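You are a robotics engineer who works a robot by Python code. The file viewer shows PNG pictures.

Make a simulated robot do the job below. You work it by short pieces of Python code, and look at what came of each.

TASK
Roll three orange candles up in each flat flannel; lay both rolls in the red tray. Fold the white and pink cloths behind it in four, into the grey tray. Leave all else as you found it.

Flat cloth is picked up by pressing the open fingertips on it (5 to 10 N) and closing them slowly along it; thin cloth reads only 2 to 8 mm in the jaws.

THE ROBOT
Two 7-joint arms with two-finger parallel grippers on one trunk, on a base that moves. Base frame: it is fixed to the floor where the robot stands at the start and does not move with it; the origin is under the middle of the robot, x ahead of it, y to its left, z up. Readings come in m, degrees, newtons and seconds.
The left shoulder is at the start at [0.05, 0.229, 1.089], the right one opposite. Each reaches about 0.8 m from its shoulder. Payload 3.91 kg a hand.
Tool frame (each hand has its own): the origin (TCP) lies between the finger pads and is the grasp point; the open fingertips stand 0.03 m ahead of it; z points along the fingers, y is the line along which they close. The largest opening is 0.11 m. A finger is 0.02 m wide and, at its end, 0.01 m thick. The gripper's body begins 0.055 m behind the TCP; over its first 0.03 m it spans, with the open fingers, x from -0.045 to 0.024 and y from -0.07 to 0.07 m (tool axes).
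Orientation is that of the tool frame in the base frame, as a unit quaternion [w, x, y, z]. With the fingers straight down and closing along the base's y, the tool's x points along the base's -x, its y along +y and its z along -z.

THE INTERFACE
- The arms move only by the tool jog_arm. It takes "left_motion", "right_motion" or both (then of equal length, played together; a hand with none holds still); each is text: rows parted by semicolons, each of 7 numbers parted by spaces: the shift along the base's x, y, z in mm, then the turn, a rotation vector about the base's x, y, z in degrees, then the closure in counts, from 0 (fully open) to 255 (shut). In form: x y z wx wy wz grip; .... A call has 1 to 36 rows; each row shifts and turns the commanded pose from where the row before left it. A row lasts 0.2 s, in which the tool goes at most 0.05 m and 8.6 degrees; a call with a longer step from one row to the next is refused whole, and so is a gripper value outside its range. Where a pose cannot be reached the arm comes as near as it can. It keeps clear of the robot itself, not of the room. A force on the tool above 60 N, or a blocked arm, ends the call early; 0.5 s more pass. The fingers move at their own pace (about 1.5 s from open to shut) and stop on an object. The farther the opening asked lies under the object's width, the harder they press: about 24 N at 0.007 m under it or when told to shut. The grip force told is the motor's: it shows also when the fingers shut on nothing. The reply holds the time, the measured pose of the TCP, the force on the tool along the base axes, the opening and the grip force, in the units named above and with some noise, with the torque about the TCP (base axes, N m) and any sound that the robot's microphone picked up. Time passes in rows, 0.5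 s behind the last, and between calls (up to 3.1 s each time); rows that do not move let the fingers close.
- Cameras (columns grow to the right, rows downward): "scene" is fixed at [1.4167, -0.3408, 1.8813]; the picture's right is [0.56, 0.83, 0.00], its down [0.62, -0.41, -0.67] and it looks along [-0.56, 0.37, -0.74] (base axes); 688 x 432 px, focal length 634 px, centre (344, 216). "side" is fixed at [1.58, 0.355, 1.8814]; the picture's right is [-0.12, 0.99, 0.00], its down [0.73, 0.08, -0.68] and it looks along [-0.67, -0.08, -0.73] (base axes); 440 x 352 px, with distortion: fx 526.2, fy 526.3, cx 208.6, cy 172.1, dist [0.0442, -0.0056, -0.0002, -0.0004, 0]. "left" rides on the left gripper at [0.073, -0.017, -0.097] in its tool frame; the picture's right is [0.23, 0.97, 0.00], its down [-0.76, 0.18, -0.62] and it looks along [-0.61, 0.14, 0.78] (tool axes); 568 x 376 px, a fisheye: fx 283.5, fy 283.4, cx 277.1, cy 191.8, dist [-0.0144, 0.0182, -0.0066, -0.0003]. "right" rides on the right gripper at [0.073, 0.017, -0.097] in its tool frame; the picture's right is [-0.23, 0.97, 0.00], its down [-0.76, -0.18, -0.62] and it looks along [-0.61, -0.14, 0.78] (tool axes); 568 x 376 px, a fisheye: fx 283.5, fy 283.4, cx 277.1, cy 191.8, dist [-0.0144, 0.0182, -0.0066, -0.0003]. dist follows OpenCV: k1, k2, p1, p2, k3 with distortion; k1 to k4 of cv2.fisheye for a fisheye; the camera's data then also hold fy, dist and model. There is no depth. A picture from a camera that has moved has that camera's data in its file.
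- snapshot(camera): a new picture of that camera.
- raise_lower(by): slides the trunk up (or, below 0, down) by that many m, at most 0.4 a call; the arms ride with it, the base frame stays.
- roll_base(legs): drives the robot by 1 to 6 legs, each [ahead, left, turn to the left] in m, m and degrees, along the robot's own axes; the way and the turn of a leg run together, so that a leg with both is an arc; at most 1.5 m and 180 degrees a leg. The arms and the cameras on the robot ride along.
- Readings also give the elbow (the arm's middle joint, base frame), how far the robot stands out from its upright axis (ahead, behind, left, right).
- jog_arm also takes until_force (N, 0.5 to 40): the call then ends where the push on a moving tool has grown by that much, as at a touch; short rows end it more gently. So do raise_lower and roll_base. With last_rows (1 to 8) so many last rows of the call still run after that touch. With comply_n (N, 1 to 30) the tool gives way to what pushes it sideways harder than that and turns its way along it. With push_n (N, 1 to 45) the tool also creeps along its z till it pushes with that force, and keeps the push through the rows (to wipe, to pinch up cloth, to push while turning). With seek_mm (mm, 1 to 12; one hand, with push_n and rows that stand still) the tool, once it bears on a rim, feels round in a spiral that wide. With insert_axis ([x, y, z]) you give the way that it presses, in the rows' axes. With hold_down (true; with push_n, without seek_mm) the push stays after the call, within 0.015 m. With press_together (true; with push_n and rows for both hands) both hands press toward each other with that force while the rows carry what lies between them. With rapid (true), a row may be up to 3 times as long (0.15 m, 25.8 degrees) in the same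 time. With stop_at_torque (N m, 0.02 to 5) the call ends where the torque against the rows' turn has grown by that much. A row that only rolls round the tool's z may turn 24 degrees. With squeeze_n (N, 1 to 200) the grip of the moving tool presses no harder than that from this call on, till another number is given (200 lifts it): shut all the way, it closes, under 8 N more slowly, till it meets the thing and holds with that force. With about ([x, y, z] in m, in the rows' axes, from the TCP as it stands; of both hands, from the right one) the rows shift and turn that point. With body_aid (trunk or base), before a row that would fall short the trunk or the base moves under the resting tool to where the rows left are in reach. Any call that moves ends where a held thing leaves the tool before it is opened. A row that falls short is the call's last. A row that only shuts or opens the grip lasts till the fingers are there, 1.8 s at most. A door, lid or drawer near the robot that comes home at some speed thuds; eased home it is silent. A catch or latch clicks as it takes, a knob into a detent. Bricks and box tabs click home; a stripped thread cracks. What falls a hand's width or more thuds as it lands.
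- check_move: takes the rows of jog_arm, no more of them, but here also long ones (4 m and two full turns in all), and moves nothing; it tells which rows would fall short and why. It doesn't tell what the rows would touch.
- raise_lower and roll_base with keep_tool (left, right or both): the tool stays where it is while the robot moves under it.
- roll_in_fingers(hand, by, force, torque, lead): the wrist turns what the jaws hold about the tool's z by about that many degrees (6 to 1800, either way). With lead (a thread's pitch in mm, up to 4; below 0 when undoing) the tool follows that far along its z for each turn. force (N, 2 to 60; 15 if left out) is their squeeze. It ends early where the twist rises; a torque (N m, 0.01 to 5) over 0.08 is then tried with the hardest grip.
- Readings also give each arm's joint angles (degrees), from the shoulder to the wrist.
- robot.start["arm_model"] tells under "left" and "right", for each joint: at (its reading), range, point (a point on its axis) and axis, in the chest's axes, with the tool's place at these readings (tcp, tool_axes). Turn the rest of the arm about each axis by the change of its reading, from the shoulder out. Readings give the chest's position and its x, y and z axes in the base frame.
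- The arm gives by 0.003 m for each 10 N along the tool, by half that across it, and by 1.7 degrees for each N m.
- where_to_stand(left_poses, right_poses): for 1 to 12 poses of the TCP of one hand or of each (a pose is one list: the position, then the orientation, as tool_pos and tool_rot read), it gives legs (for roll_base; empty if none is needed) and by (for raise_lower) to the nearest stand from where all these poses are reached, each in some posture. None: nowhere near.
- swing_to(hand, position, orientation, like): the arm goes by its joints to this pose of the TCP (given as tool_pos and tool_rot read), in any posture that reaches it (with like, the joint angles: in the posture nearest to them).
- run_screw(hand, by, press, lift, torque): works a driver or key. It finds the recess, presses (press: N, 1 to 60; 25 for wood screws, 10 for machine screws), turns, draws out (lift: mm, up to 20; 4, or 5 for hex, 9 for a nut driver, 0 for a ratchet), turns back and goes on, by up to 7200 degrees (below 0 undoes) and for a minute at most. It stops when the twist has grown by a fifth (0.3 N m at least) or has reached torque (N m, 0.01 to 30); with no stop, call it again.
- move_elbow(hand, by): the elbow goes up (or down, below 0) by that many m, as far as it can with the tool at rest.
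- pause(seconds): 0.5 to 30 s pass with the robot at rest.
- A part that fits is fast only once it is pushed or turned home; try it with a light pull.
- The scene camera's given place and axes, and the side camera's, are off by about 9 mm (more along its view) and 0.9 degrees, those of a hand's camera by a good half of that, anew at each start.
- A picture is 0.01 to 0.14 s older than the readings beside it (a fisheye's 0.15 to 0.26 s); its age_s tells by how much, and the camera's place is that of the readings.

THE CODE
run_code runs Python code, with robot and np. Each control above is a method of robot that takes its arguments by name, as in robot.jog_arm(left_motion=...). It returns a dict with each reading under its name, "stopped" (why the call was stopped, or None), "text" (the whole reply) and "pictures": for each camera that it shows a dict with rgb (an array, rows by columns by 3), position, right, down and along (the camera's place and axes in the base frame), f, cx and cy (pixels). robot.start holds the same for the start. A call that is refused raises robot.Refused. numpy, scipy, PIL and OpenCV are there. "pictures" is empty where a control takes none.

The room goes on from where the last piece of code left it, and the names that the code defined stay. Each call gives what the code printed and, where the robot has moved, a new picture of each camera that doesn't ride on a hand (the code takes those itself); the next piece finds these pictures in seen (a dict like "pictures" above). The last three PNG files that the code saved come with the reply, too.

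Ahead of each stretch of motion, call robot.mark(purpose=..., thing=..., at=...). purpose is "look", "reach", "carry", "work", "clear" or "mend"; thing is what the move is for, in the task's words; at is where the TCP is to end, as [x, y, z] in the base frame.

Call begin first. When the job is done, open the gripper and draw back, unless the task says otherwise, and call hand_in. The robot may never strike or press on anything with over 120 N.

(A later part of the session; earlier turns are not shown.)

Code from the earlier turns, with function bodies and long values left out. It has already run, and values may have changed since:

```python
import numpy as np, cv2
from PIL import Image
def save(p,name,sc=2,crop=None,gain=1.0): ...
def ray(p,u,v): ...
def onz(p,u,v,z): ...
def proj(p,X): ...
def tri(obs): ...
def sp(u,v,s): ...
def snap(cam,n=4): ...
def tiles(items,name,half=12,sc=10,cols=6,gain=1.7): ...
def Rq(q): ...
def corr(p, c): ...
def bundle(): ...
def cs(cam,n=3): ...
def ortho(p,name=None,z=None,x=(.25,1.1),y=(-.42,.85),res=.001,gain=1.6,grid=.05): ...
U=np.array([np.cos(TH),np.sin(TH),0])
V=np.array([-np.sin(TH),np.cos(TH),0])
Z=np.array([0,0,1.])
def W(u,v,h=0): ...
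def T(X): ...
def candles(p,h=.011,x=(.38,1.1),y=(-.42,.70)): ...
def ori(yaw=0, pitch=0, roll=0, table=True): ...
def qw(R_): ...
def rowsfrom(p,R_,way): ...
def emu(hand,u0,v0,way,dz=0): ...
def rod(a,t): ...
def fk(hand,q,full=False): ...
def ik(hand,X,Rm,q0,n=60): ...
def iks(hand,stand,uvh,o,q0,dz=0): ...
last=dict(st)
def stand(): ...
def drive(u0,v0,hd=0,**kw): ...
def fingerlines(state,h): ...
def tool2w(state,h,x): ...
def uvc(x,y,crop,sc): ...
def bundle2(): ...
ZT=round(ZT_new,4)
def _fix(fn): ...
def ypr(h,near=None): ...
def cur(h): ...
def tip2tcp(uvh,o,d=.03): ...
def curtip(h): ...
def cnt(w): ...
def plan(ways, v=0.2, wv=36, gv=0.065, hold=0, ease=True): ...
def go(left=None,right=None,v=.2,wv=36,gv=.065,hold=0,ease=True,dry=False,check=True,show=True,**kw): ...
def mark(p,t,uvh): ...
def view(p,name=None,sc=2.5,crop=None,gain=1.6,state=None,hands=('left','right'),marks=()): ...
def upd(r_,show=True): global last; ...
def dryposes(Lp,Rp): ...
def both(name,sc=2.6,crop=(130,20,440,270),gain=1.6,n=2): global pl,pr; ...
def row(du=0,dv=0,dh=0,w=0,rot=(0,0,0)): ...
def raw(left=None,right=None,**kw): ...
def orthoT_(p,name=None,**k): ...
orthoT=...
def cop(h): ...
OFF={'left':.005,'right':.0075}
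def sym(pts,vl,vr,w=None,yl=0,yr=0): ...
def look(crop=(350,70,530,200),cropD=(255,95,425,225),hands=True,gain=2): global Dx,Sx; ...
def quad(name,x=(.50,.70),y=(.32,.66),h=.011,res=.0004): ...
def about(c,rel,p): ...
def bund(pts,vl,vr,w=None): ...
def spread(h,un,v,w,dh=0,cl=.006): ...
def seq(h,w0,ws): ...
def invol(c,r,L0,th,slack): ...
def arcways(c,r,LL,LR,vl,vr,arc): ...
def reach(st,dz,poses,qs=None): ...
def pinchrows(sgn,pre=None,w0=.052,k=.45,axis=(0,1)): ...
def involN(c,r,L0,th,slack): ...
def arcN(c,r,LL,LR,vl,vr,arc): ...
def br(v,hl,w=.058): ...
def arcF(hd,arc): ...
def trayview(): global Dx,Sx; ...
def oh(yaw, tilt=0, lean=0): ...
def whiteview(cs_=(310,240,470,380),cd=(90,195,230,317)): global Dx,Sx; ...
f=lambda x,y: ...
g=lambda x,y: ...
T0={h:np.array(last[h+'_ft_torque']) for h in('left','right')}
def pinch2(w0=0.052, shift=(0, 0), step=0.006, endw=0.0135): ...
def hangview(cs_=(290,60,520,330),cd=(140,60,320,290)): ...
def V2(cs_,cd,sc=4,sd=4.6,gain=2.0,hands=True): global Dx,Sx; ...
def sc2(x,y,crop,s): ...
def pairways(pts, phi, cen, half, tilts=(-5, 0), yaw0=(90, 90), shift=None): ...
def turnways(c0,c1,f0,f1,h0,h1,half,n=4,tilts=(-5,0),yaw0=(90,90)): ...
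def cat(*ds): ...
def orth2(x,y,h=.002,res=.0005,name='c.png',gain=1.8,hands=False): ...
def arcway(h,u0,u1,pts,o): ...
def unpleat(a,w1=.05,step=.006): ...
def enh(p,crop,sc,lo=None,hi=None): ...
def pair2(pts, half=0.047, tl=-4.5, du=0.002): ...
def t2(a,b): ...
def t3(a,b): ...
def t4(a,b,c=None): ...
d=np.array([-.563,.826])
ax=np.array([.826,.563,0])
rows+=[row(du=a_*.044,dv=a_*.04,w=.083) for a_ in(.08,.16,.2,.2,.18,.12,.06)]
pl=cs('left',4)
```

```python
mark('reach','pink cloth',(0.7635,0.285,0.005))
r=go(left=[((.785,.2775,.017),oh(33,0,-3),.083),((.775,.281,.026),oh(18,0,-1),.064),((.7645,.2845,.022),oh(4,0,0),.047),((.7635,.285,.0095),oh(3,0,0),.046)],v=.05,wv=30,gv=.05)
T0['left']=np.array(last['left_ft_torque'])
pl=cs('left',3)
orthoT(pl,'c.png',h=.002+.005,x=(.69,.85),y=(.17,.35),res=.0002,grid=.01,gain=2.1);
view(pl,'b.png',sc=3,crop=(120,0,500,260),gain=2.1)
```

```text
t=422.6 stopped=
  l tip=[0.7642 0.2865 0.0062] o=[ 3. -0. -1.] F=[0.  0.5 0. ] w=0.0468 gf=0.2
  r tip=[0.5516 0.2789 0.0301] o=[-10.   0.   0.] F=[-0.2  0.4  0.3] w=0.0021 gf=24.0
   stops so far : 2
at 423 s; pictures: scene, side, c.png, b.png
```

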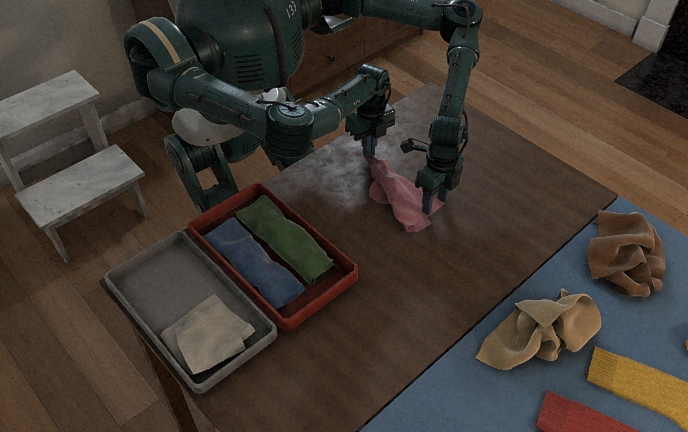

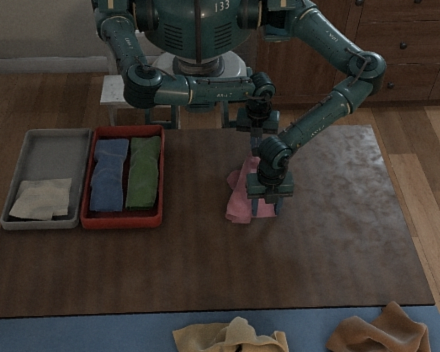

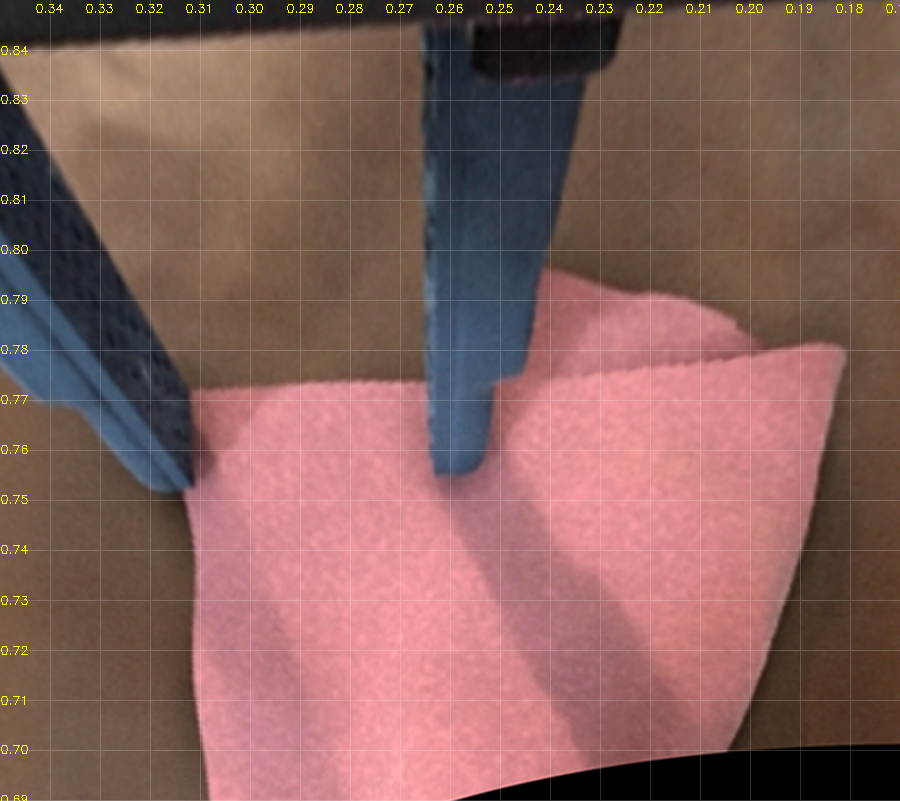

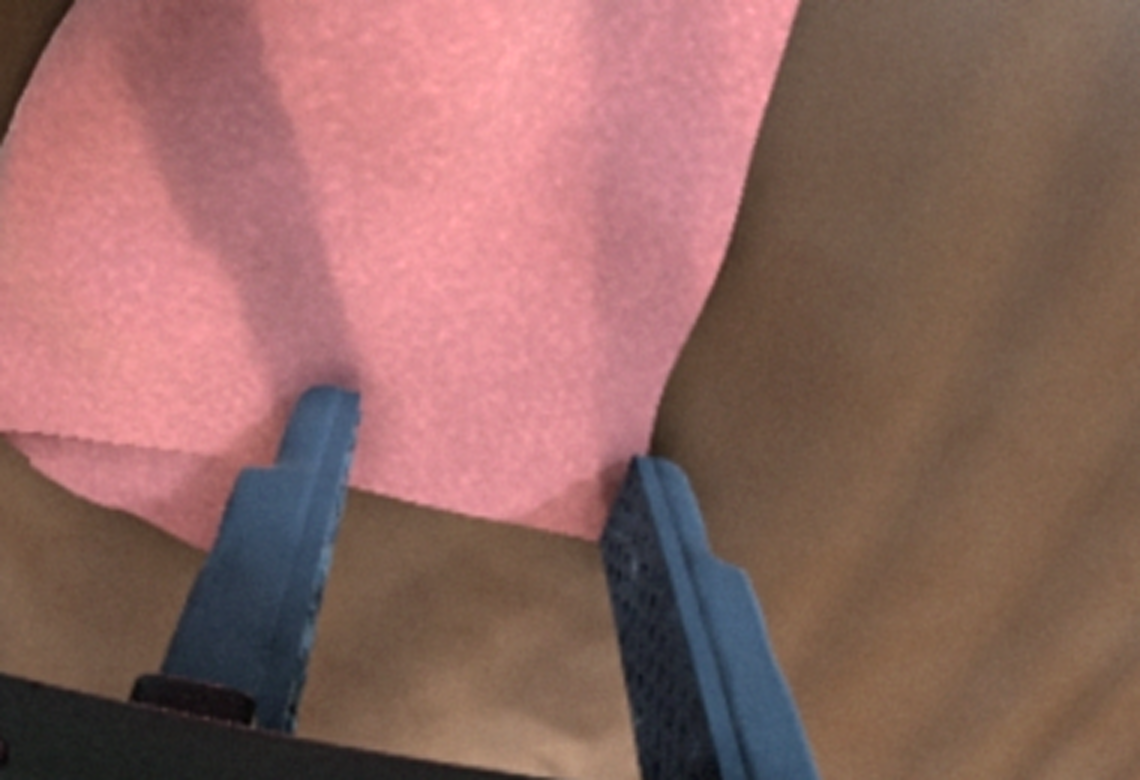

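```python
r=raw(left=[row(dv=-.003,du=-.0007,dh=.0005,w=.046,rot=(.4,0,0)),row(dv=-.002,du=-.0005,w=.046,rot=(.3,0,0))]+[row(w=.046)]*4,push_n=8)
print(cop('left'),ypr('left'))
pl=cs('left',3)
view(pl,'b.png',sc=3,crop=(120,0,500,260),gain=2.1)
```

```text
t=423.9 stopped=
  l tip=[0.7638 0.2801 0.0049] o=[ 3. -0. -0.] F=[1.4 0.6 7.5] w=0.0456 gf=0.1
  r tip=[0.5513 0.2788 0.0301] o=[-10.   0.   0.] F=[-0.1  0.3  0.3] w=0.0021 gf=23.9
   left_mean force : [0.81, 0.79, 8.67]
   right_mean force : [-0.21, 0.28, 0.33]
   stops so far : 2
(array([-0.0025,  0.0033]), array([ 0.04, -0.03,  0.  ])) [ 3.05016648 -0.34349027 -0.01544717]
at 424 s; pictures: scene, side, b.png
```

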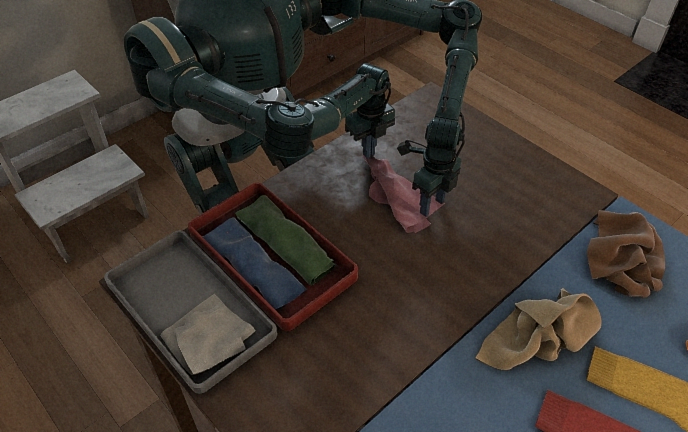

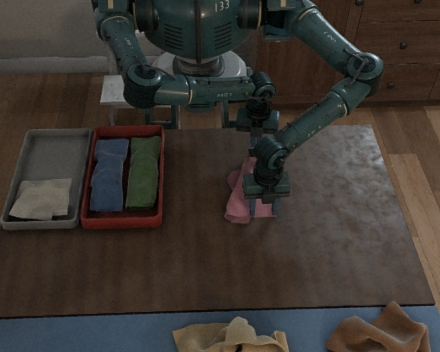

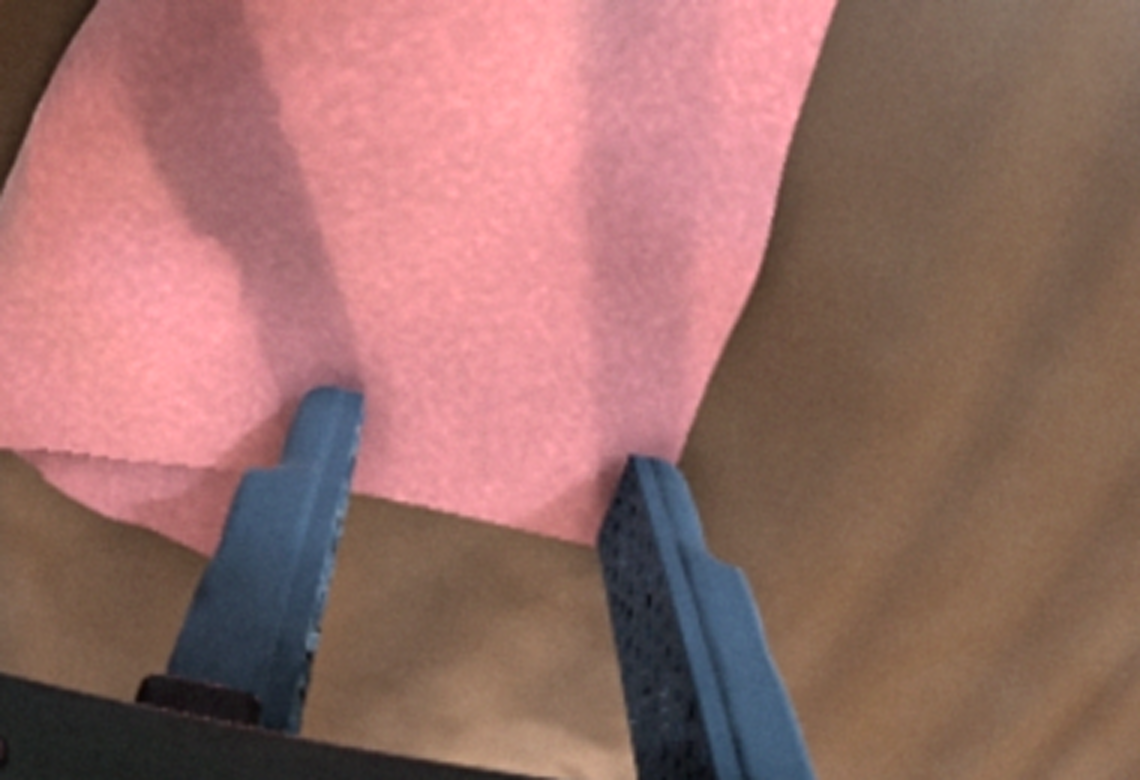

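```python
mark('work','pink cloth',(0.764,0.263,0.005))
r=raw(left=pinch2(.046,shift=(.022,-.40)),push_n=8)
if last['left_gripper_force']<15: r=raw(left=[row(dh=.001),row(dh=.001),row(dh=.0007),row(dh=.0003)])
pl=cs('left',3)
view(pl,'b.png',sc=3,crop=(120,0,500,260),gain=2.)
V2((340,110,500,260),(190,130,320,250),sc=6,sd=7,gain=1.8,hands=False)
```

```text
t=425.9 stopped=
  l tip=[0.7647 0.2635 0.0049] o=[ 3. -0. -0.] F=[-0.5  2.4  7.6] w=0.0021 gf=24.2
  r tip=[0.5513 0.2788 0.0303] o=[-10.   0.   0.] F=[-0.4  0.4  0.4] w=0.0021 gf=23.8
   left_mean force : [-0.35, 2.34, 7.69]
   right_mean force : [-0.33, 0.28, 0.42]
   stops so far : 2
at 426 s; pictures: scene, side, b.png, a.png
```

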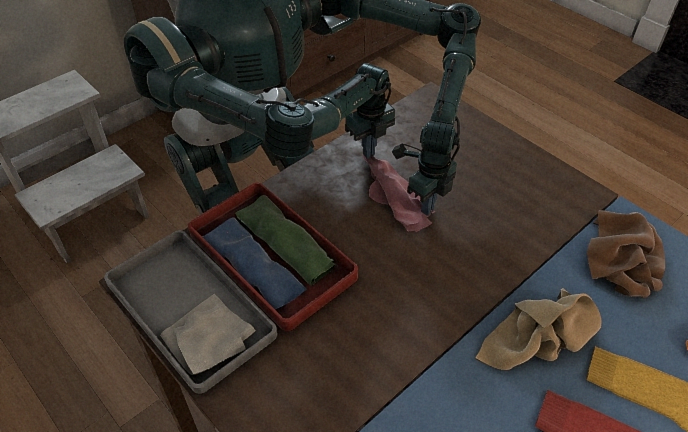

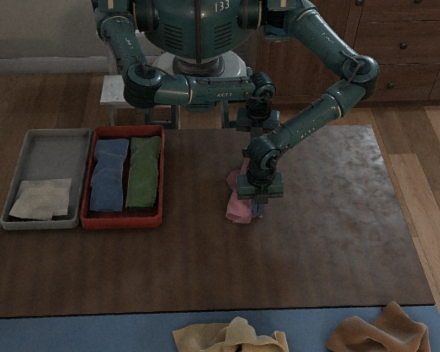

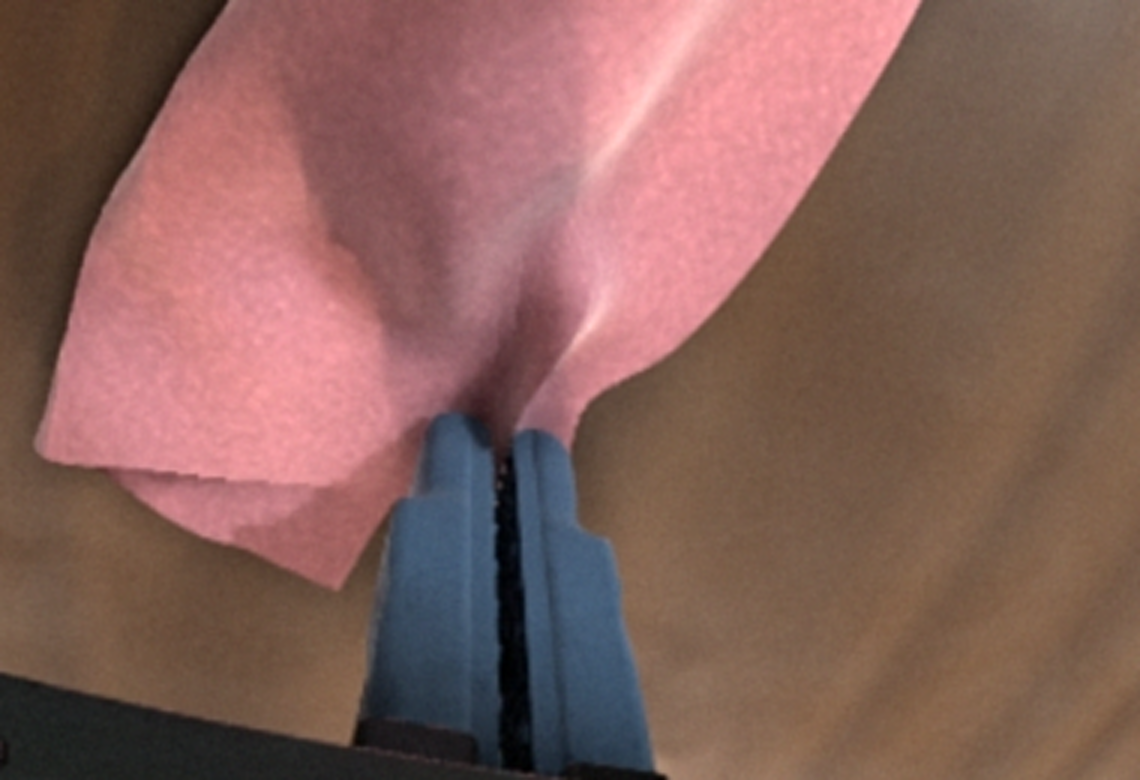

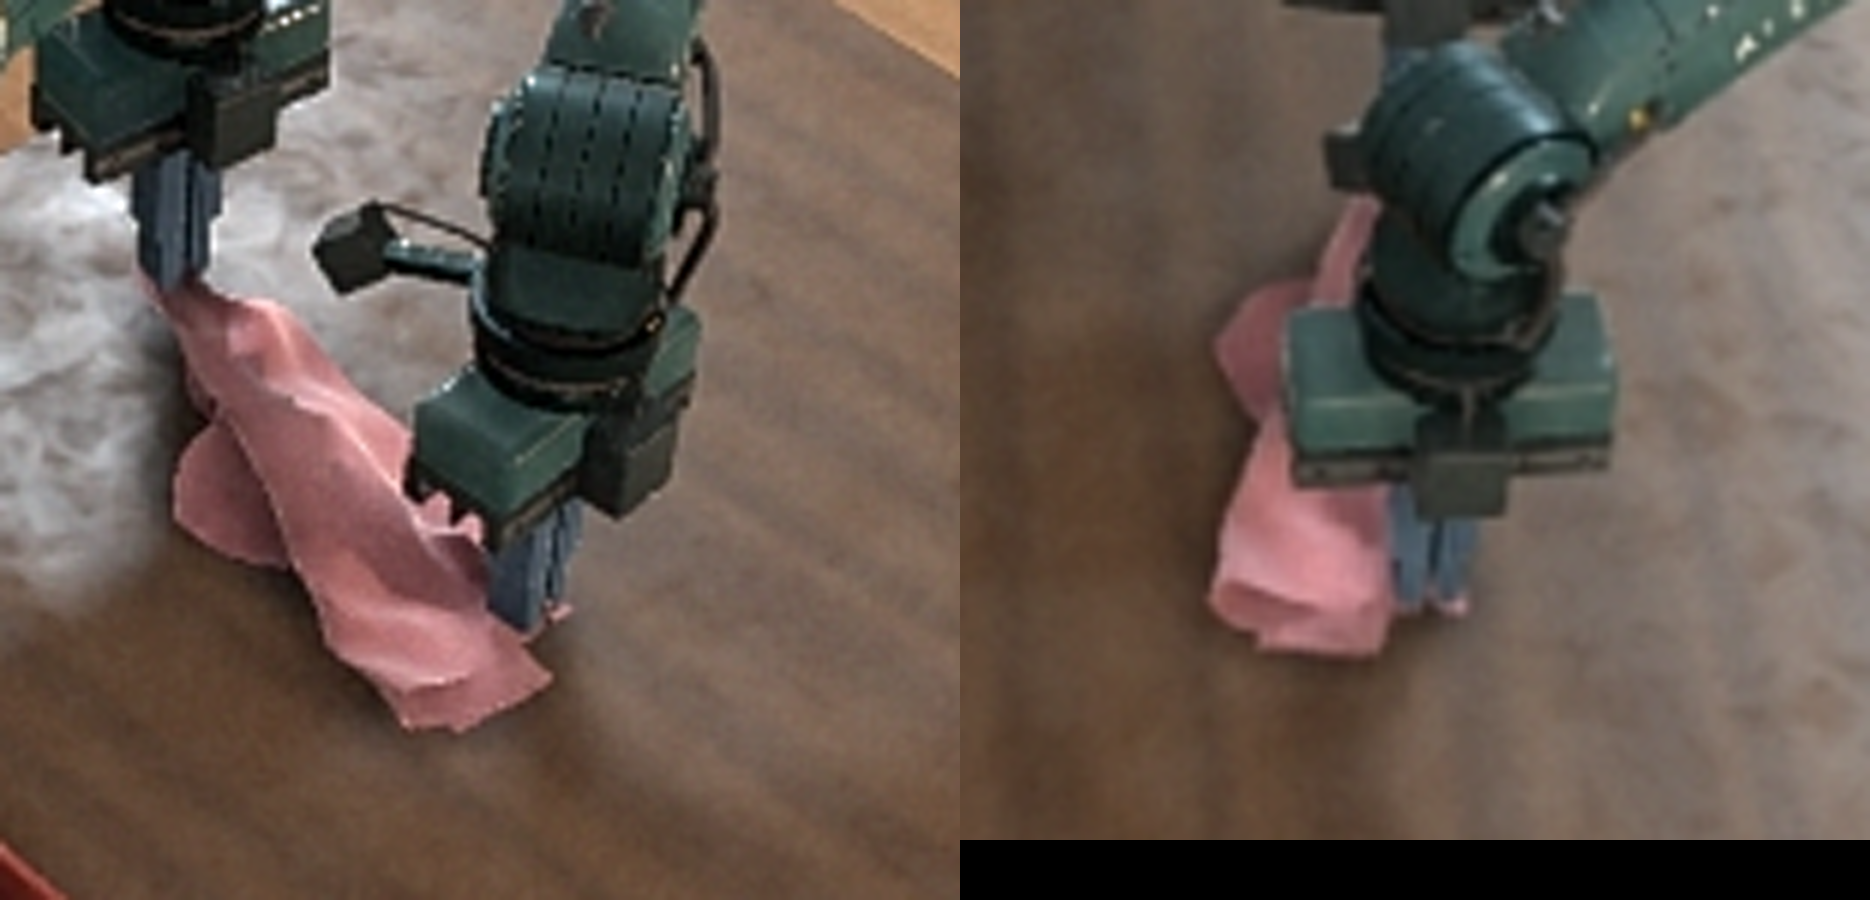

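```python
mark('carry','pink cloth',(0.685,0.285,0.24))
Lp=[((.7665,.265,.03),oh(2,0),None),((.775,.272,.09),oh(0,-2),None),((.787,.28,.18),oh(0,-4),None),((.793,.285,.243),oh(0,-5),None)]
Rp=[((.552,.279,.045),oh(-7,0),None),((.558,.279,.095),oh(0,0),None),((.569,.283,.183),oh(0,0),None),((.575,.287,.2455),oh(0,0),None)]
r=go(left=Lp,right=Rp,v=[.08,.14,.15,.1])
V2((330,60,520,260),(190,60,330,230),sc=4.6,sd=5.4,gain=1.8)
```

```text
t=428.6 stopped=
  l tip=[0.7918 0.2853 0.2389] o=[ 0. -5.  0.] F=[-0.1  0.3  0. ] w=0.0021 gf=24.0
  r tip=[0.5762 0.287  0.2448] o=[ 1. -0. -0.] F=[-0.3  0.2  0.2] w=0.0021 gf=23.8
   stops so far : 2
at 430 s; pictures: scene, side, a.png, b.png
```

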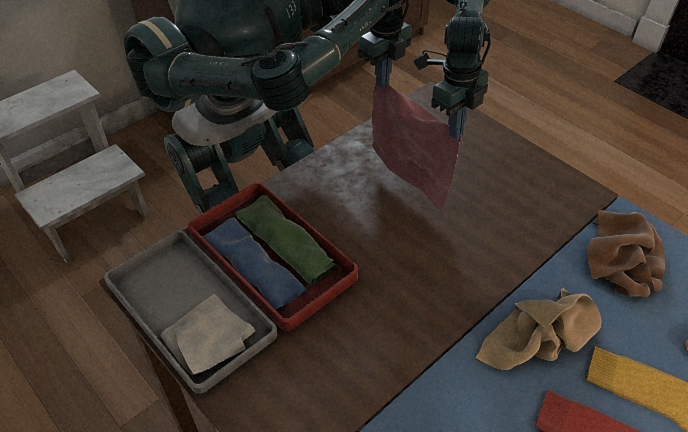

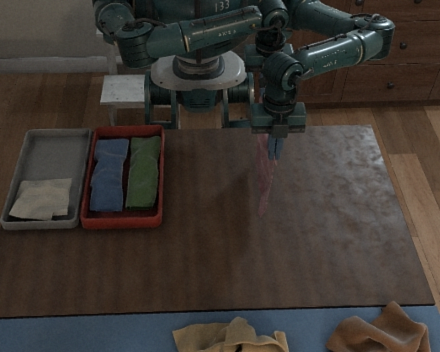

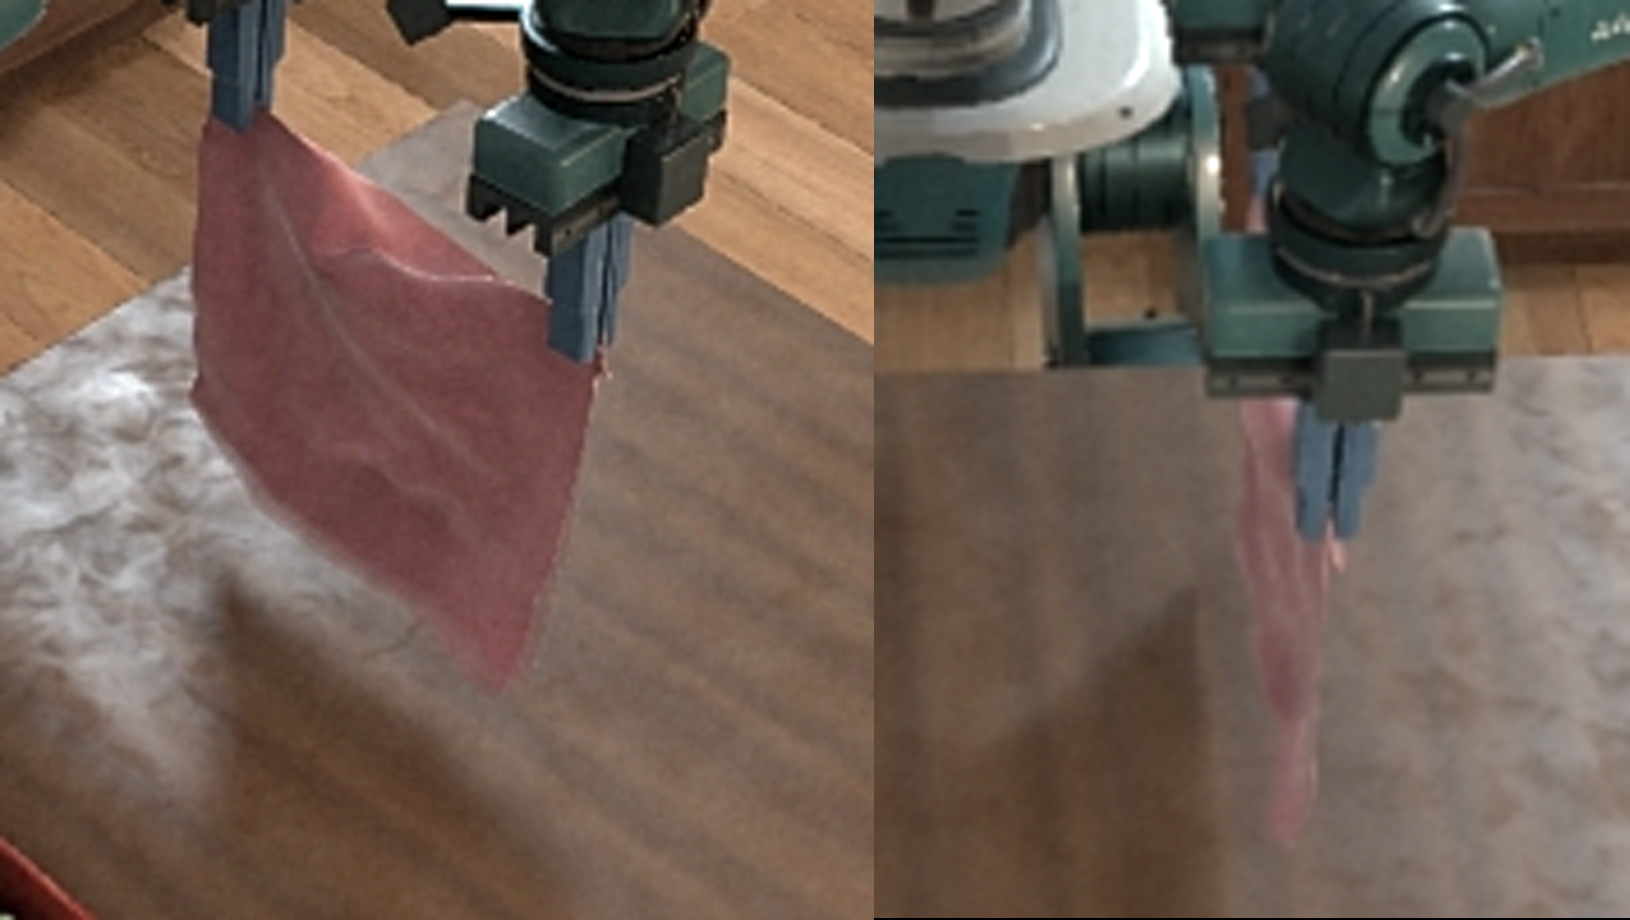

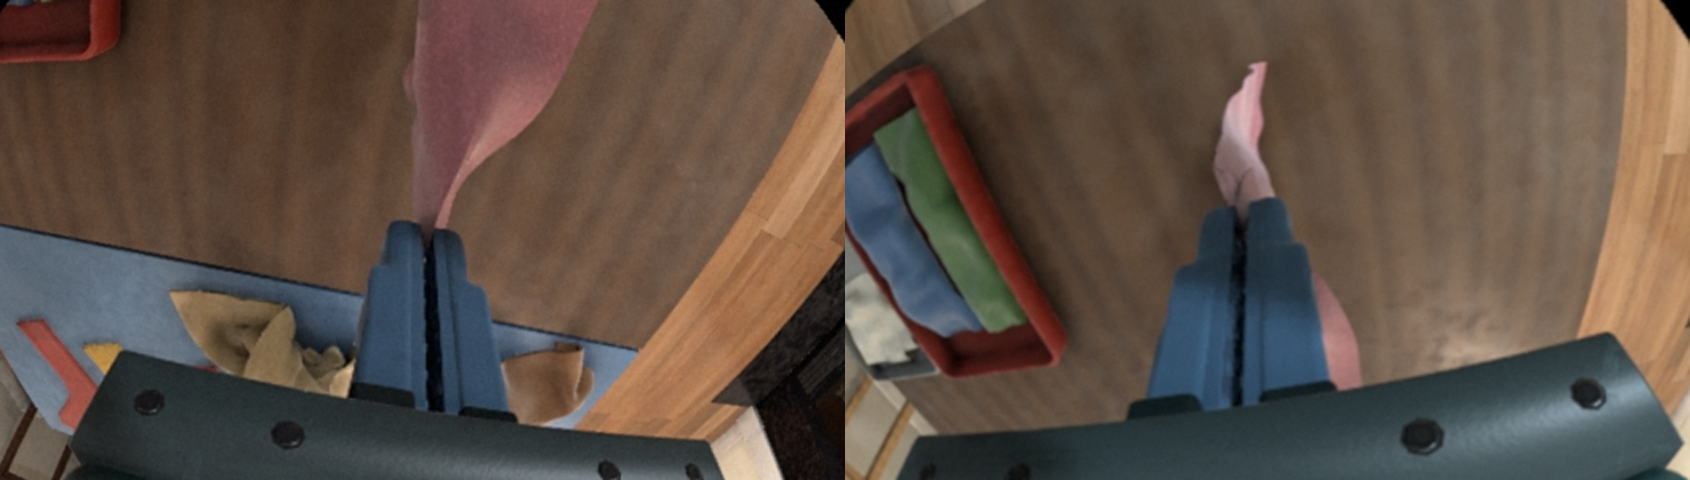

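```python
Sx=cs('scene',2);Dx=cs('side',2)
# picture of the vertical plane the cloth hangs in
us=np.arange(.52,.86,.0005);hs=np.arange(.28,-.01,-.0005)
UU,HH=np.meshgrid(us,hs)
P=UU.ravel()[:,None]*U+.283*V+(ZT+HH.ravel())[:,None]*Z
uv=proj(Sx,P).reshape(*UU.shape,2).astype(np.float32)
im=np.clip(cv2.remap(Sx['rgb'],uv[...,0],uv[...,1],cv2.INTER_CUBIC)*2.2,0,255).astype(np.uint8)
for g in np.arange(.54,.86,.02): x=int((g-.52)/.0005);cv2.line(im,(x,0),(x,len(im)),(200,200,200),1);cv2.putText(im,'%.2f'%g,(x-14,10),0,.35,(255,255,0),1)
for g in np.arange(0,.28,.02): y=int((.28-g)/.0005);cv2.line(im,(0,y),(im.shape[1],y),(200,200,200),1);cv2.putText(im,'%.2f'%g,(0,y),0,.35,(255,255,0),1)
Image.fromarray(cv2.resize(im,None,fx=1.5,fy=1.5)).save('c.png')
a=view(Sx,sc=5,crop=(350,60,490,230),gain=2.1);b=view(Dx,sc=7,crop=(235,110,305,232),gain=2.1)
Image.fromarray(np.hstack([a,b[:len(a)]])).save('a.png')
```

```text
at 431 s; pictures: c.png, a.png
```

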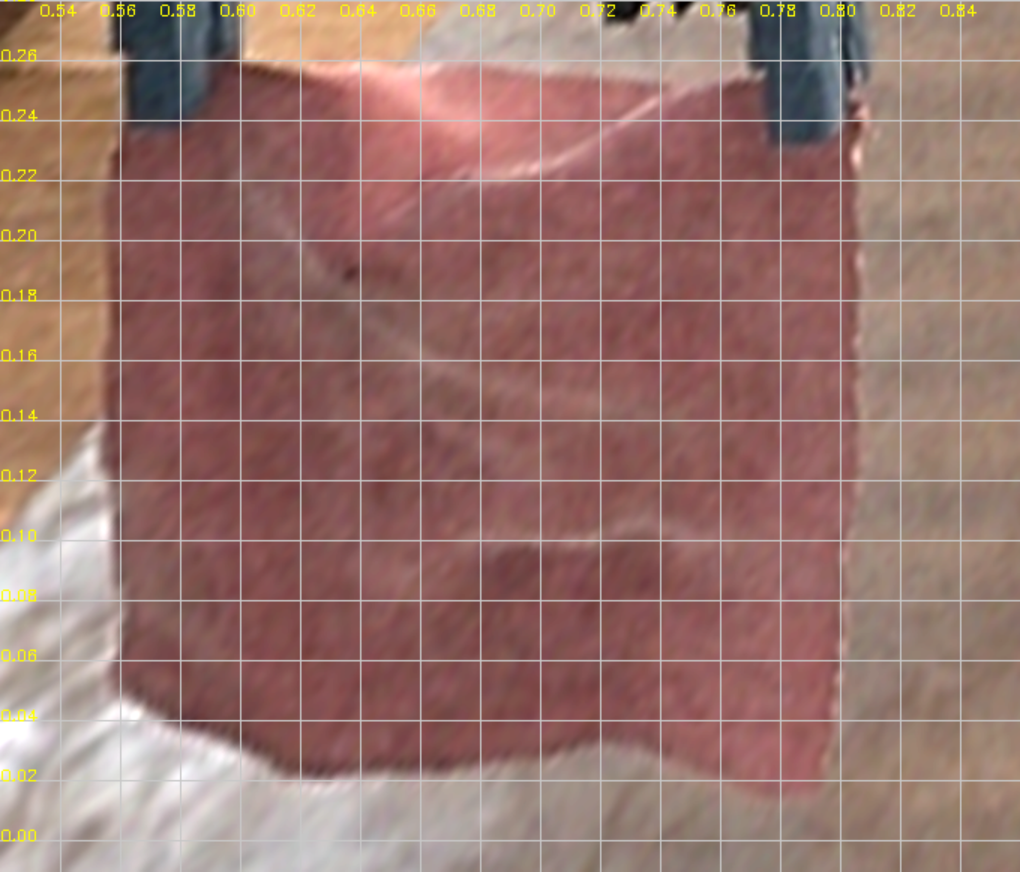

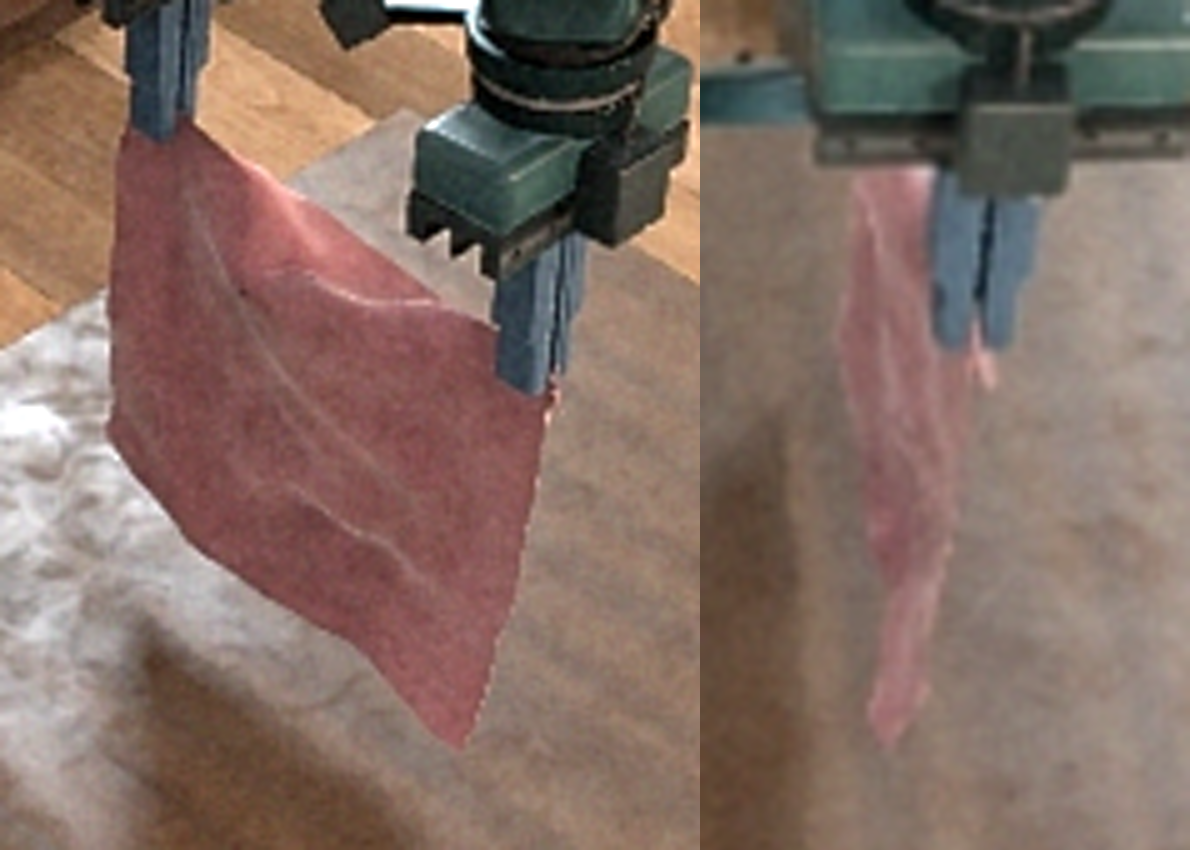

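```python
mark('work','pink cloth',(0.685,0.157,0.10))
def tand(pts,uL,uR,tl=-4):
    return dict(left=[((uL,v,h+OFF['left']),oh(0,tl),None) for v,h in pts],right=[((uR,v+.003,h+OFF['right']),oh(0,0),None) for v,h in pts])
w_=tand([(.284,.224),(.269,.208),(.238,.198),(.198,.168),(.168,.132),(.155,.10)],.796,.573)
r=go(**w_,v=[.05,.06,.07,.08,.08,.07])
V2((300,110,480,280),(185,130,310,250),sc=5.2,sd=7,gain=1.8)
quad('c.png',x=(.53,.85),y=(.11,.33),h=.002,res=.0005)
```

```text
t=435.1 stopped=
  l tip=[0.7962 0.1545 0.1045] o=[-0. -4.  0.] F=[-0.2  0.5  0. ] w=0.0021 gf=24.5
  r tip=[0.5727 0.1583 0.1072] o=[-0.  0.  0.] F=[-0.5  0.3  0.5] w=0.0021 gf=23.4
   stops so far : 2
at 435 s; pictures: scene, side, a.png, b.png, c.png
```

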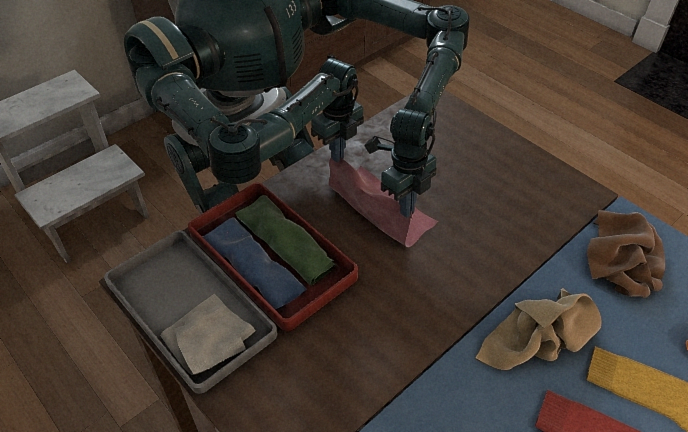

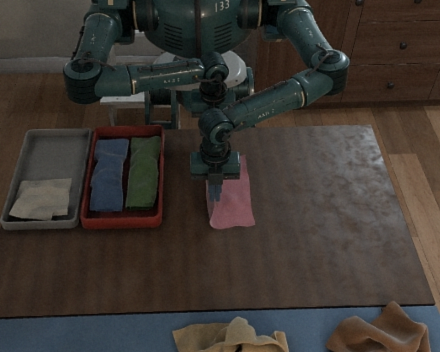

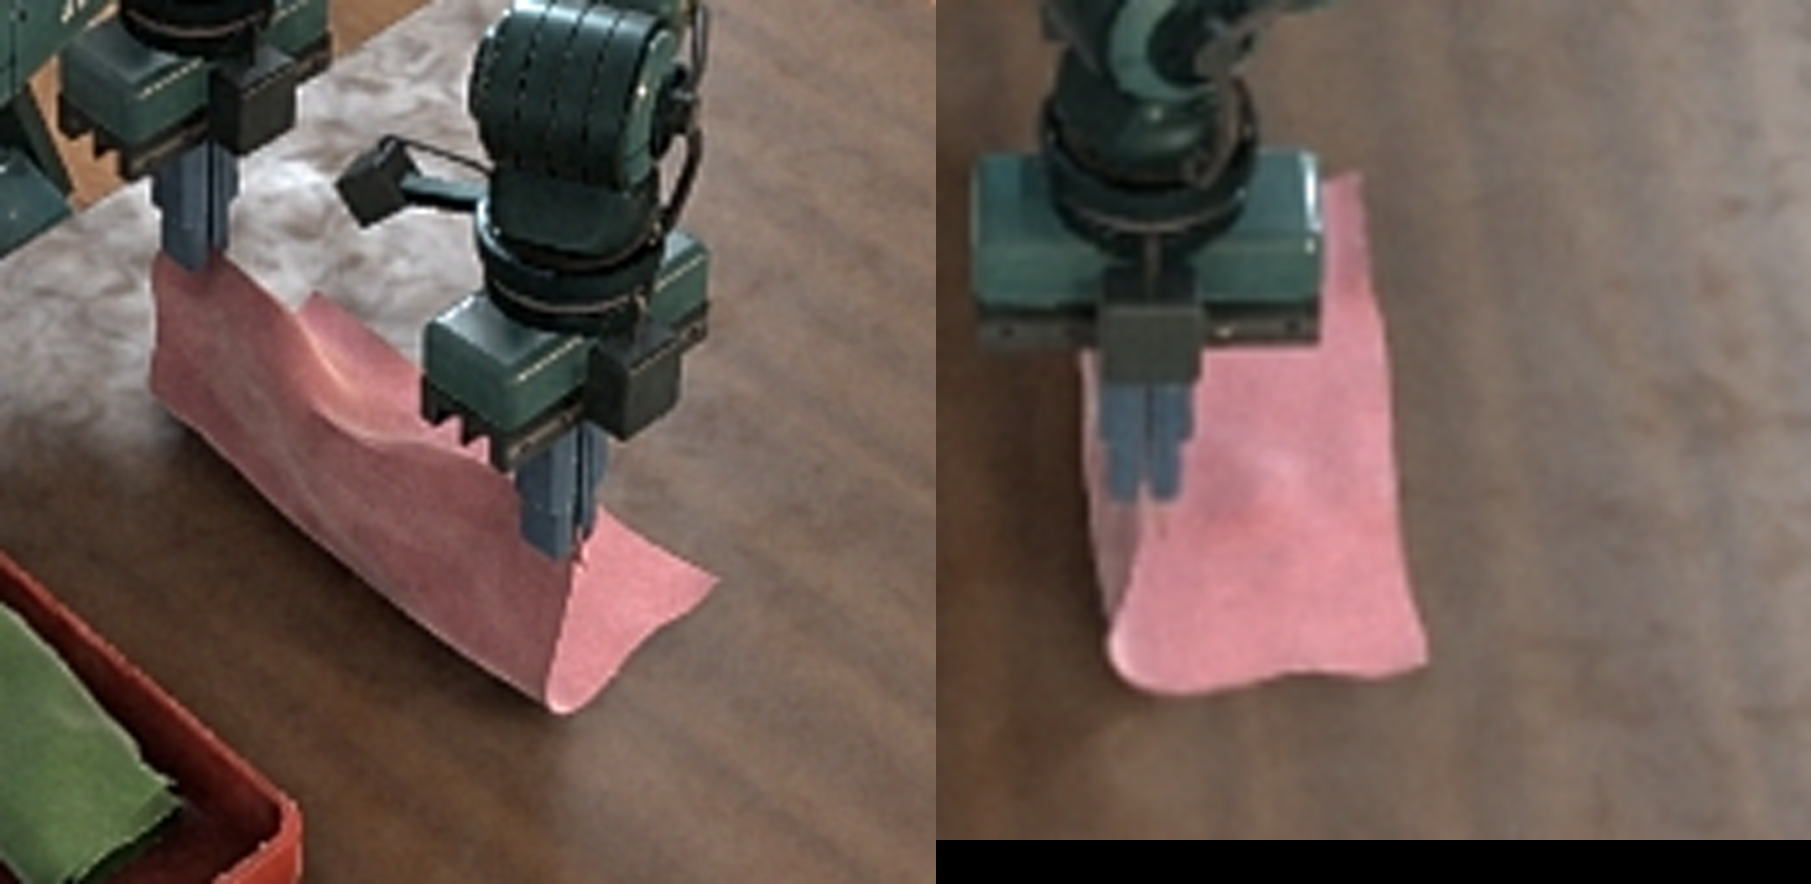

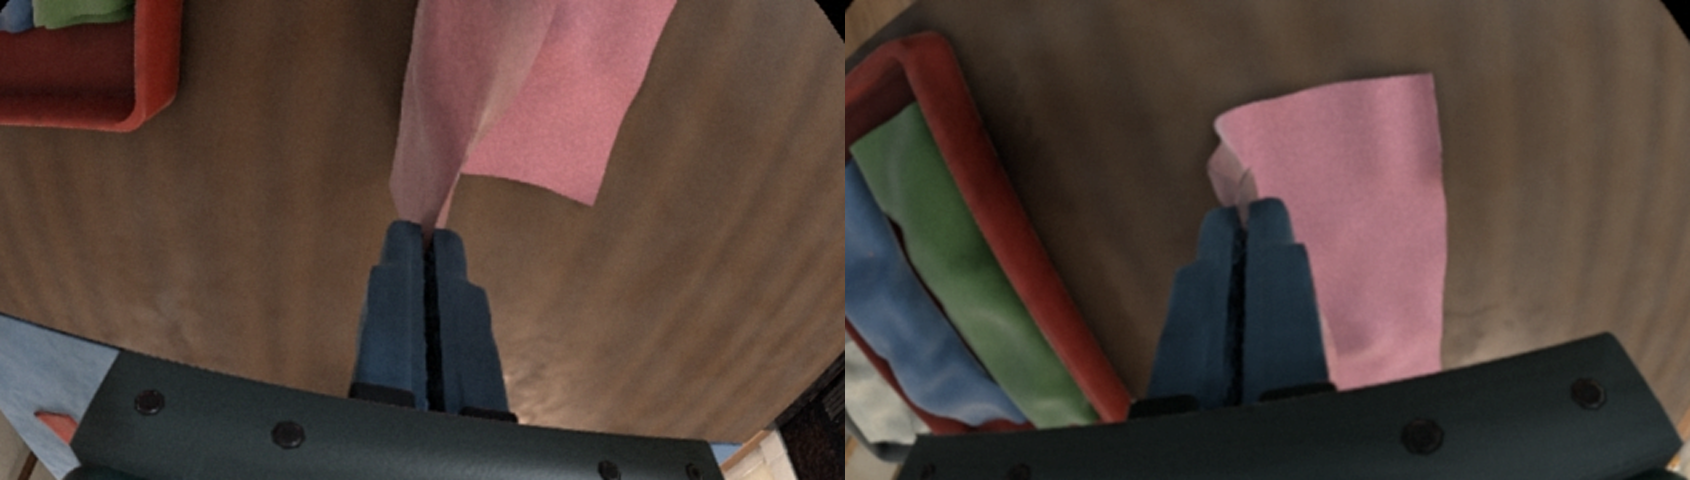

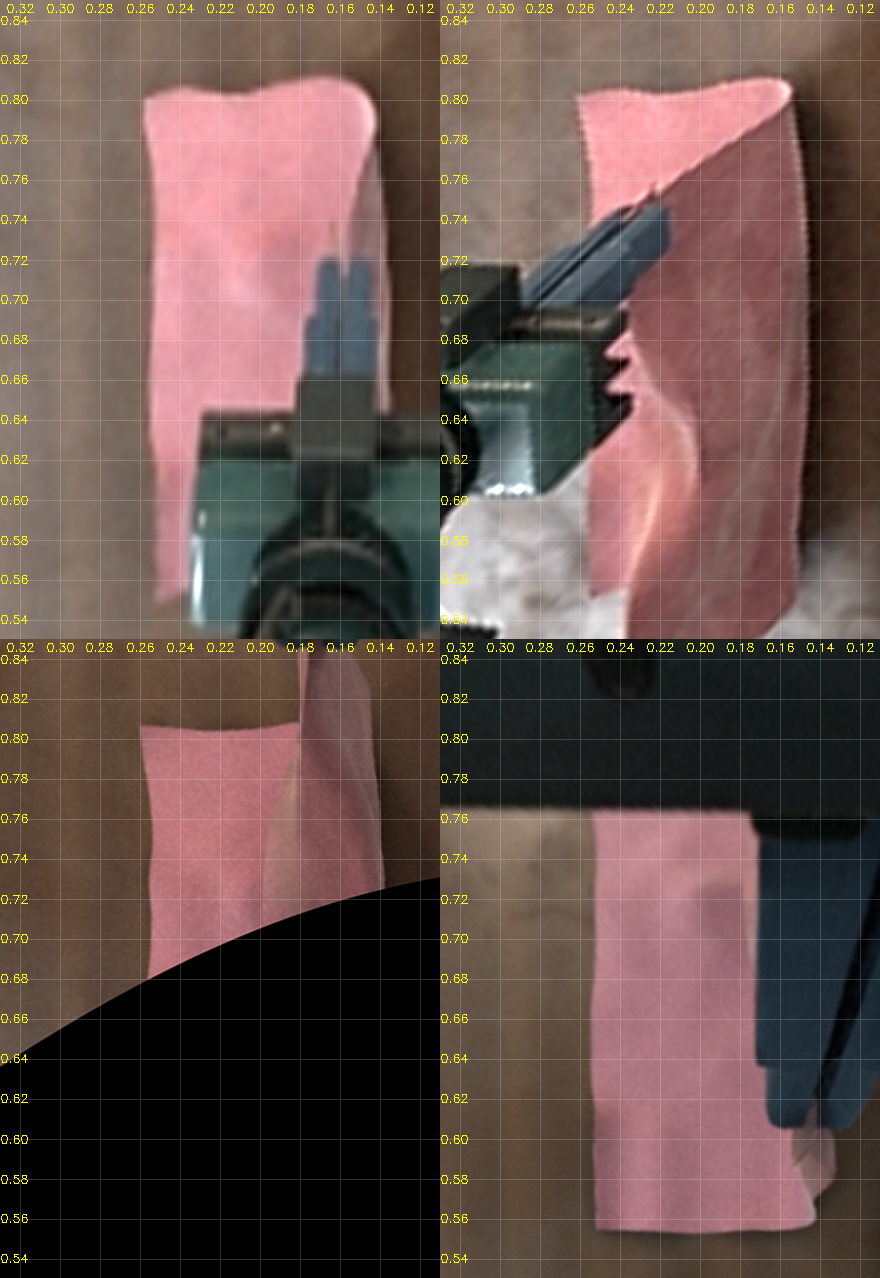

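```python
mark('work','pink cloth',(0.683,0.198,0.008))
pts=[(.157,.085),(.166,.068),(.180,.05),(.192,.031),(.197,.017),(.199,.007)]
Lp=[((.7955-.0002*i,v+.001,h+.005),oh(0,-3),None) for i,(v,h) in enumerate(pts)]
Rp=[((.572-.0003*i,v-.002*(i/5)+.003*(1-i/5),h+.007),oh(0,0),None) for i,(v,h) in enumerate(pts)]
r=go(left=Lp,right=Rp,v=.055)
V2((300,130,470,280),(185,140,290,250),sc=5.5,sd=7,gain=1.8)
quad('c.png',x=(.53,.85),y=(.10,.30),h=.002,res=.0005)
```

```text
t=438.0 stopped=
  l tip=[0.7948 0.2003 0.0117] o=[-0. -3. -0.] F=[-0.2  0.3  0.2] w=0.0021 gf=24.3
  r tip=[0.57   0.197  0.0147] o=[ 0. -0. -0.] F=[-0.2  0.2  0.6] w=0.0021 gf=23.9
   stops so far : 2
at 438 s; pictures: scene, side, a.png, b.png, c.png
```

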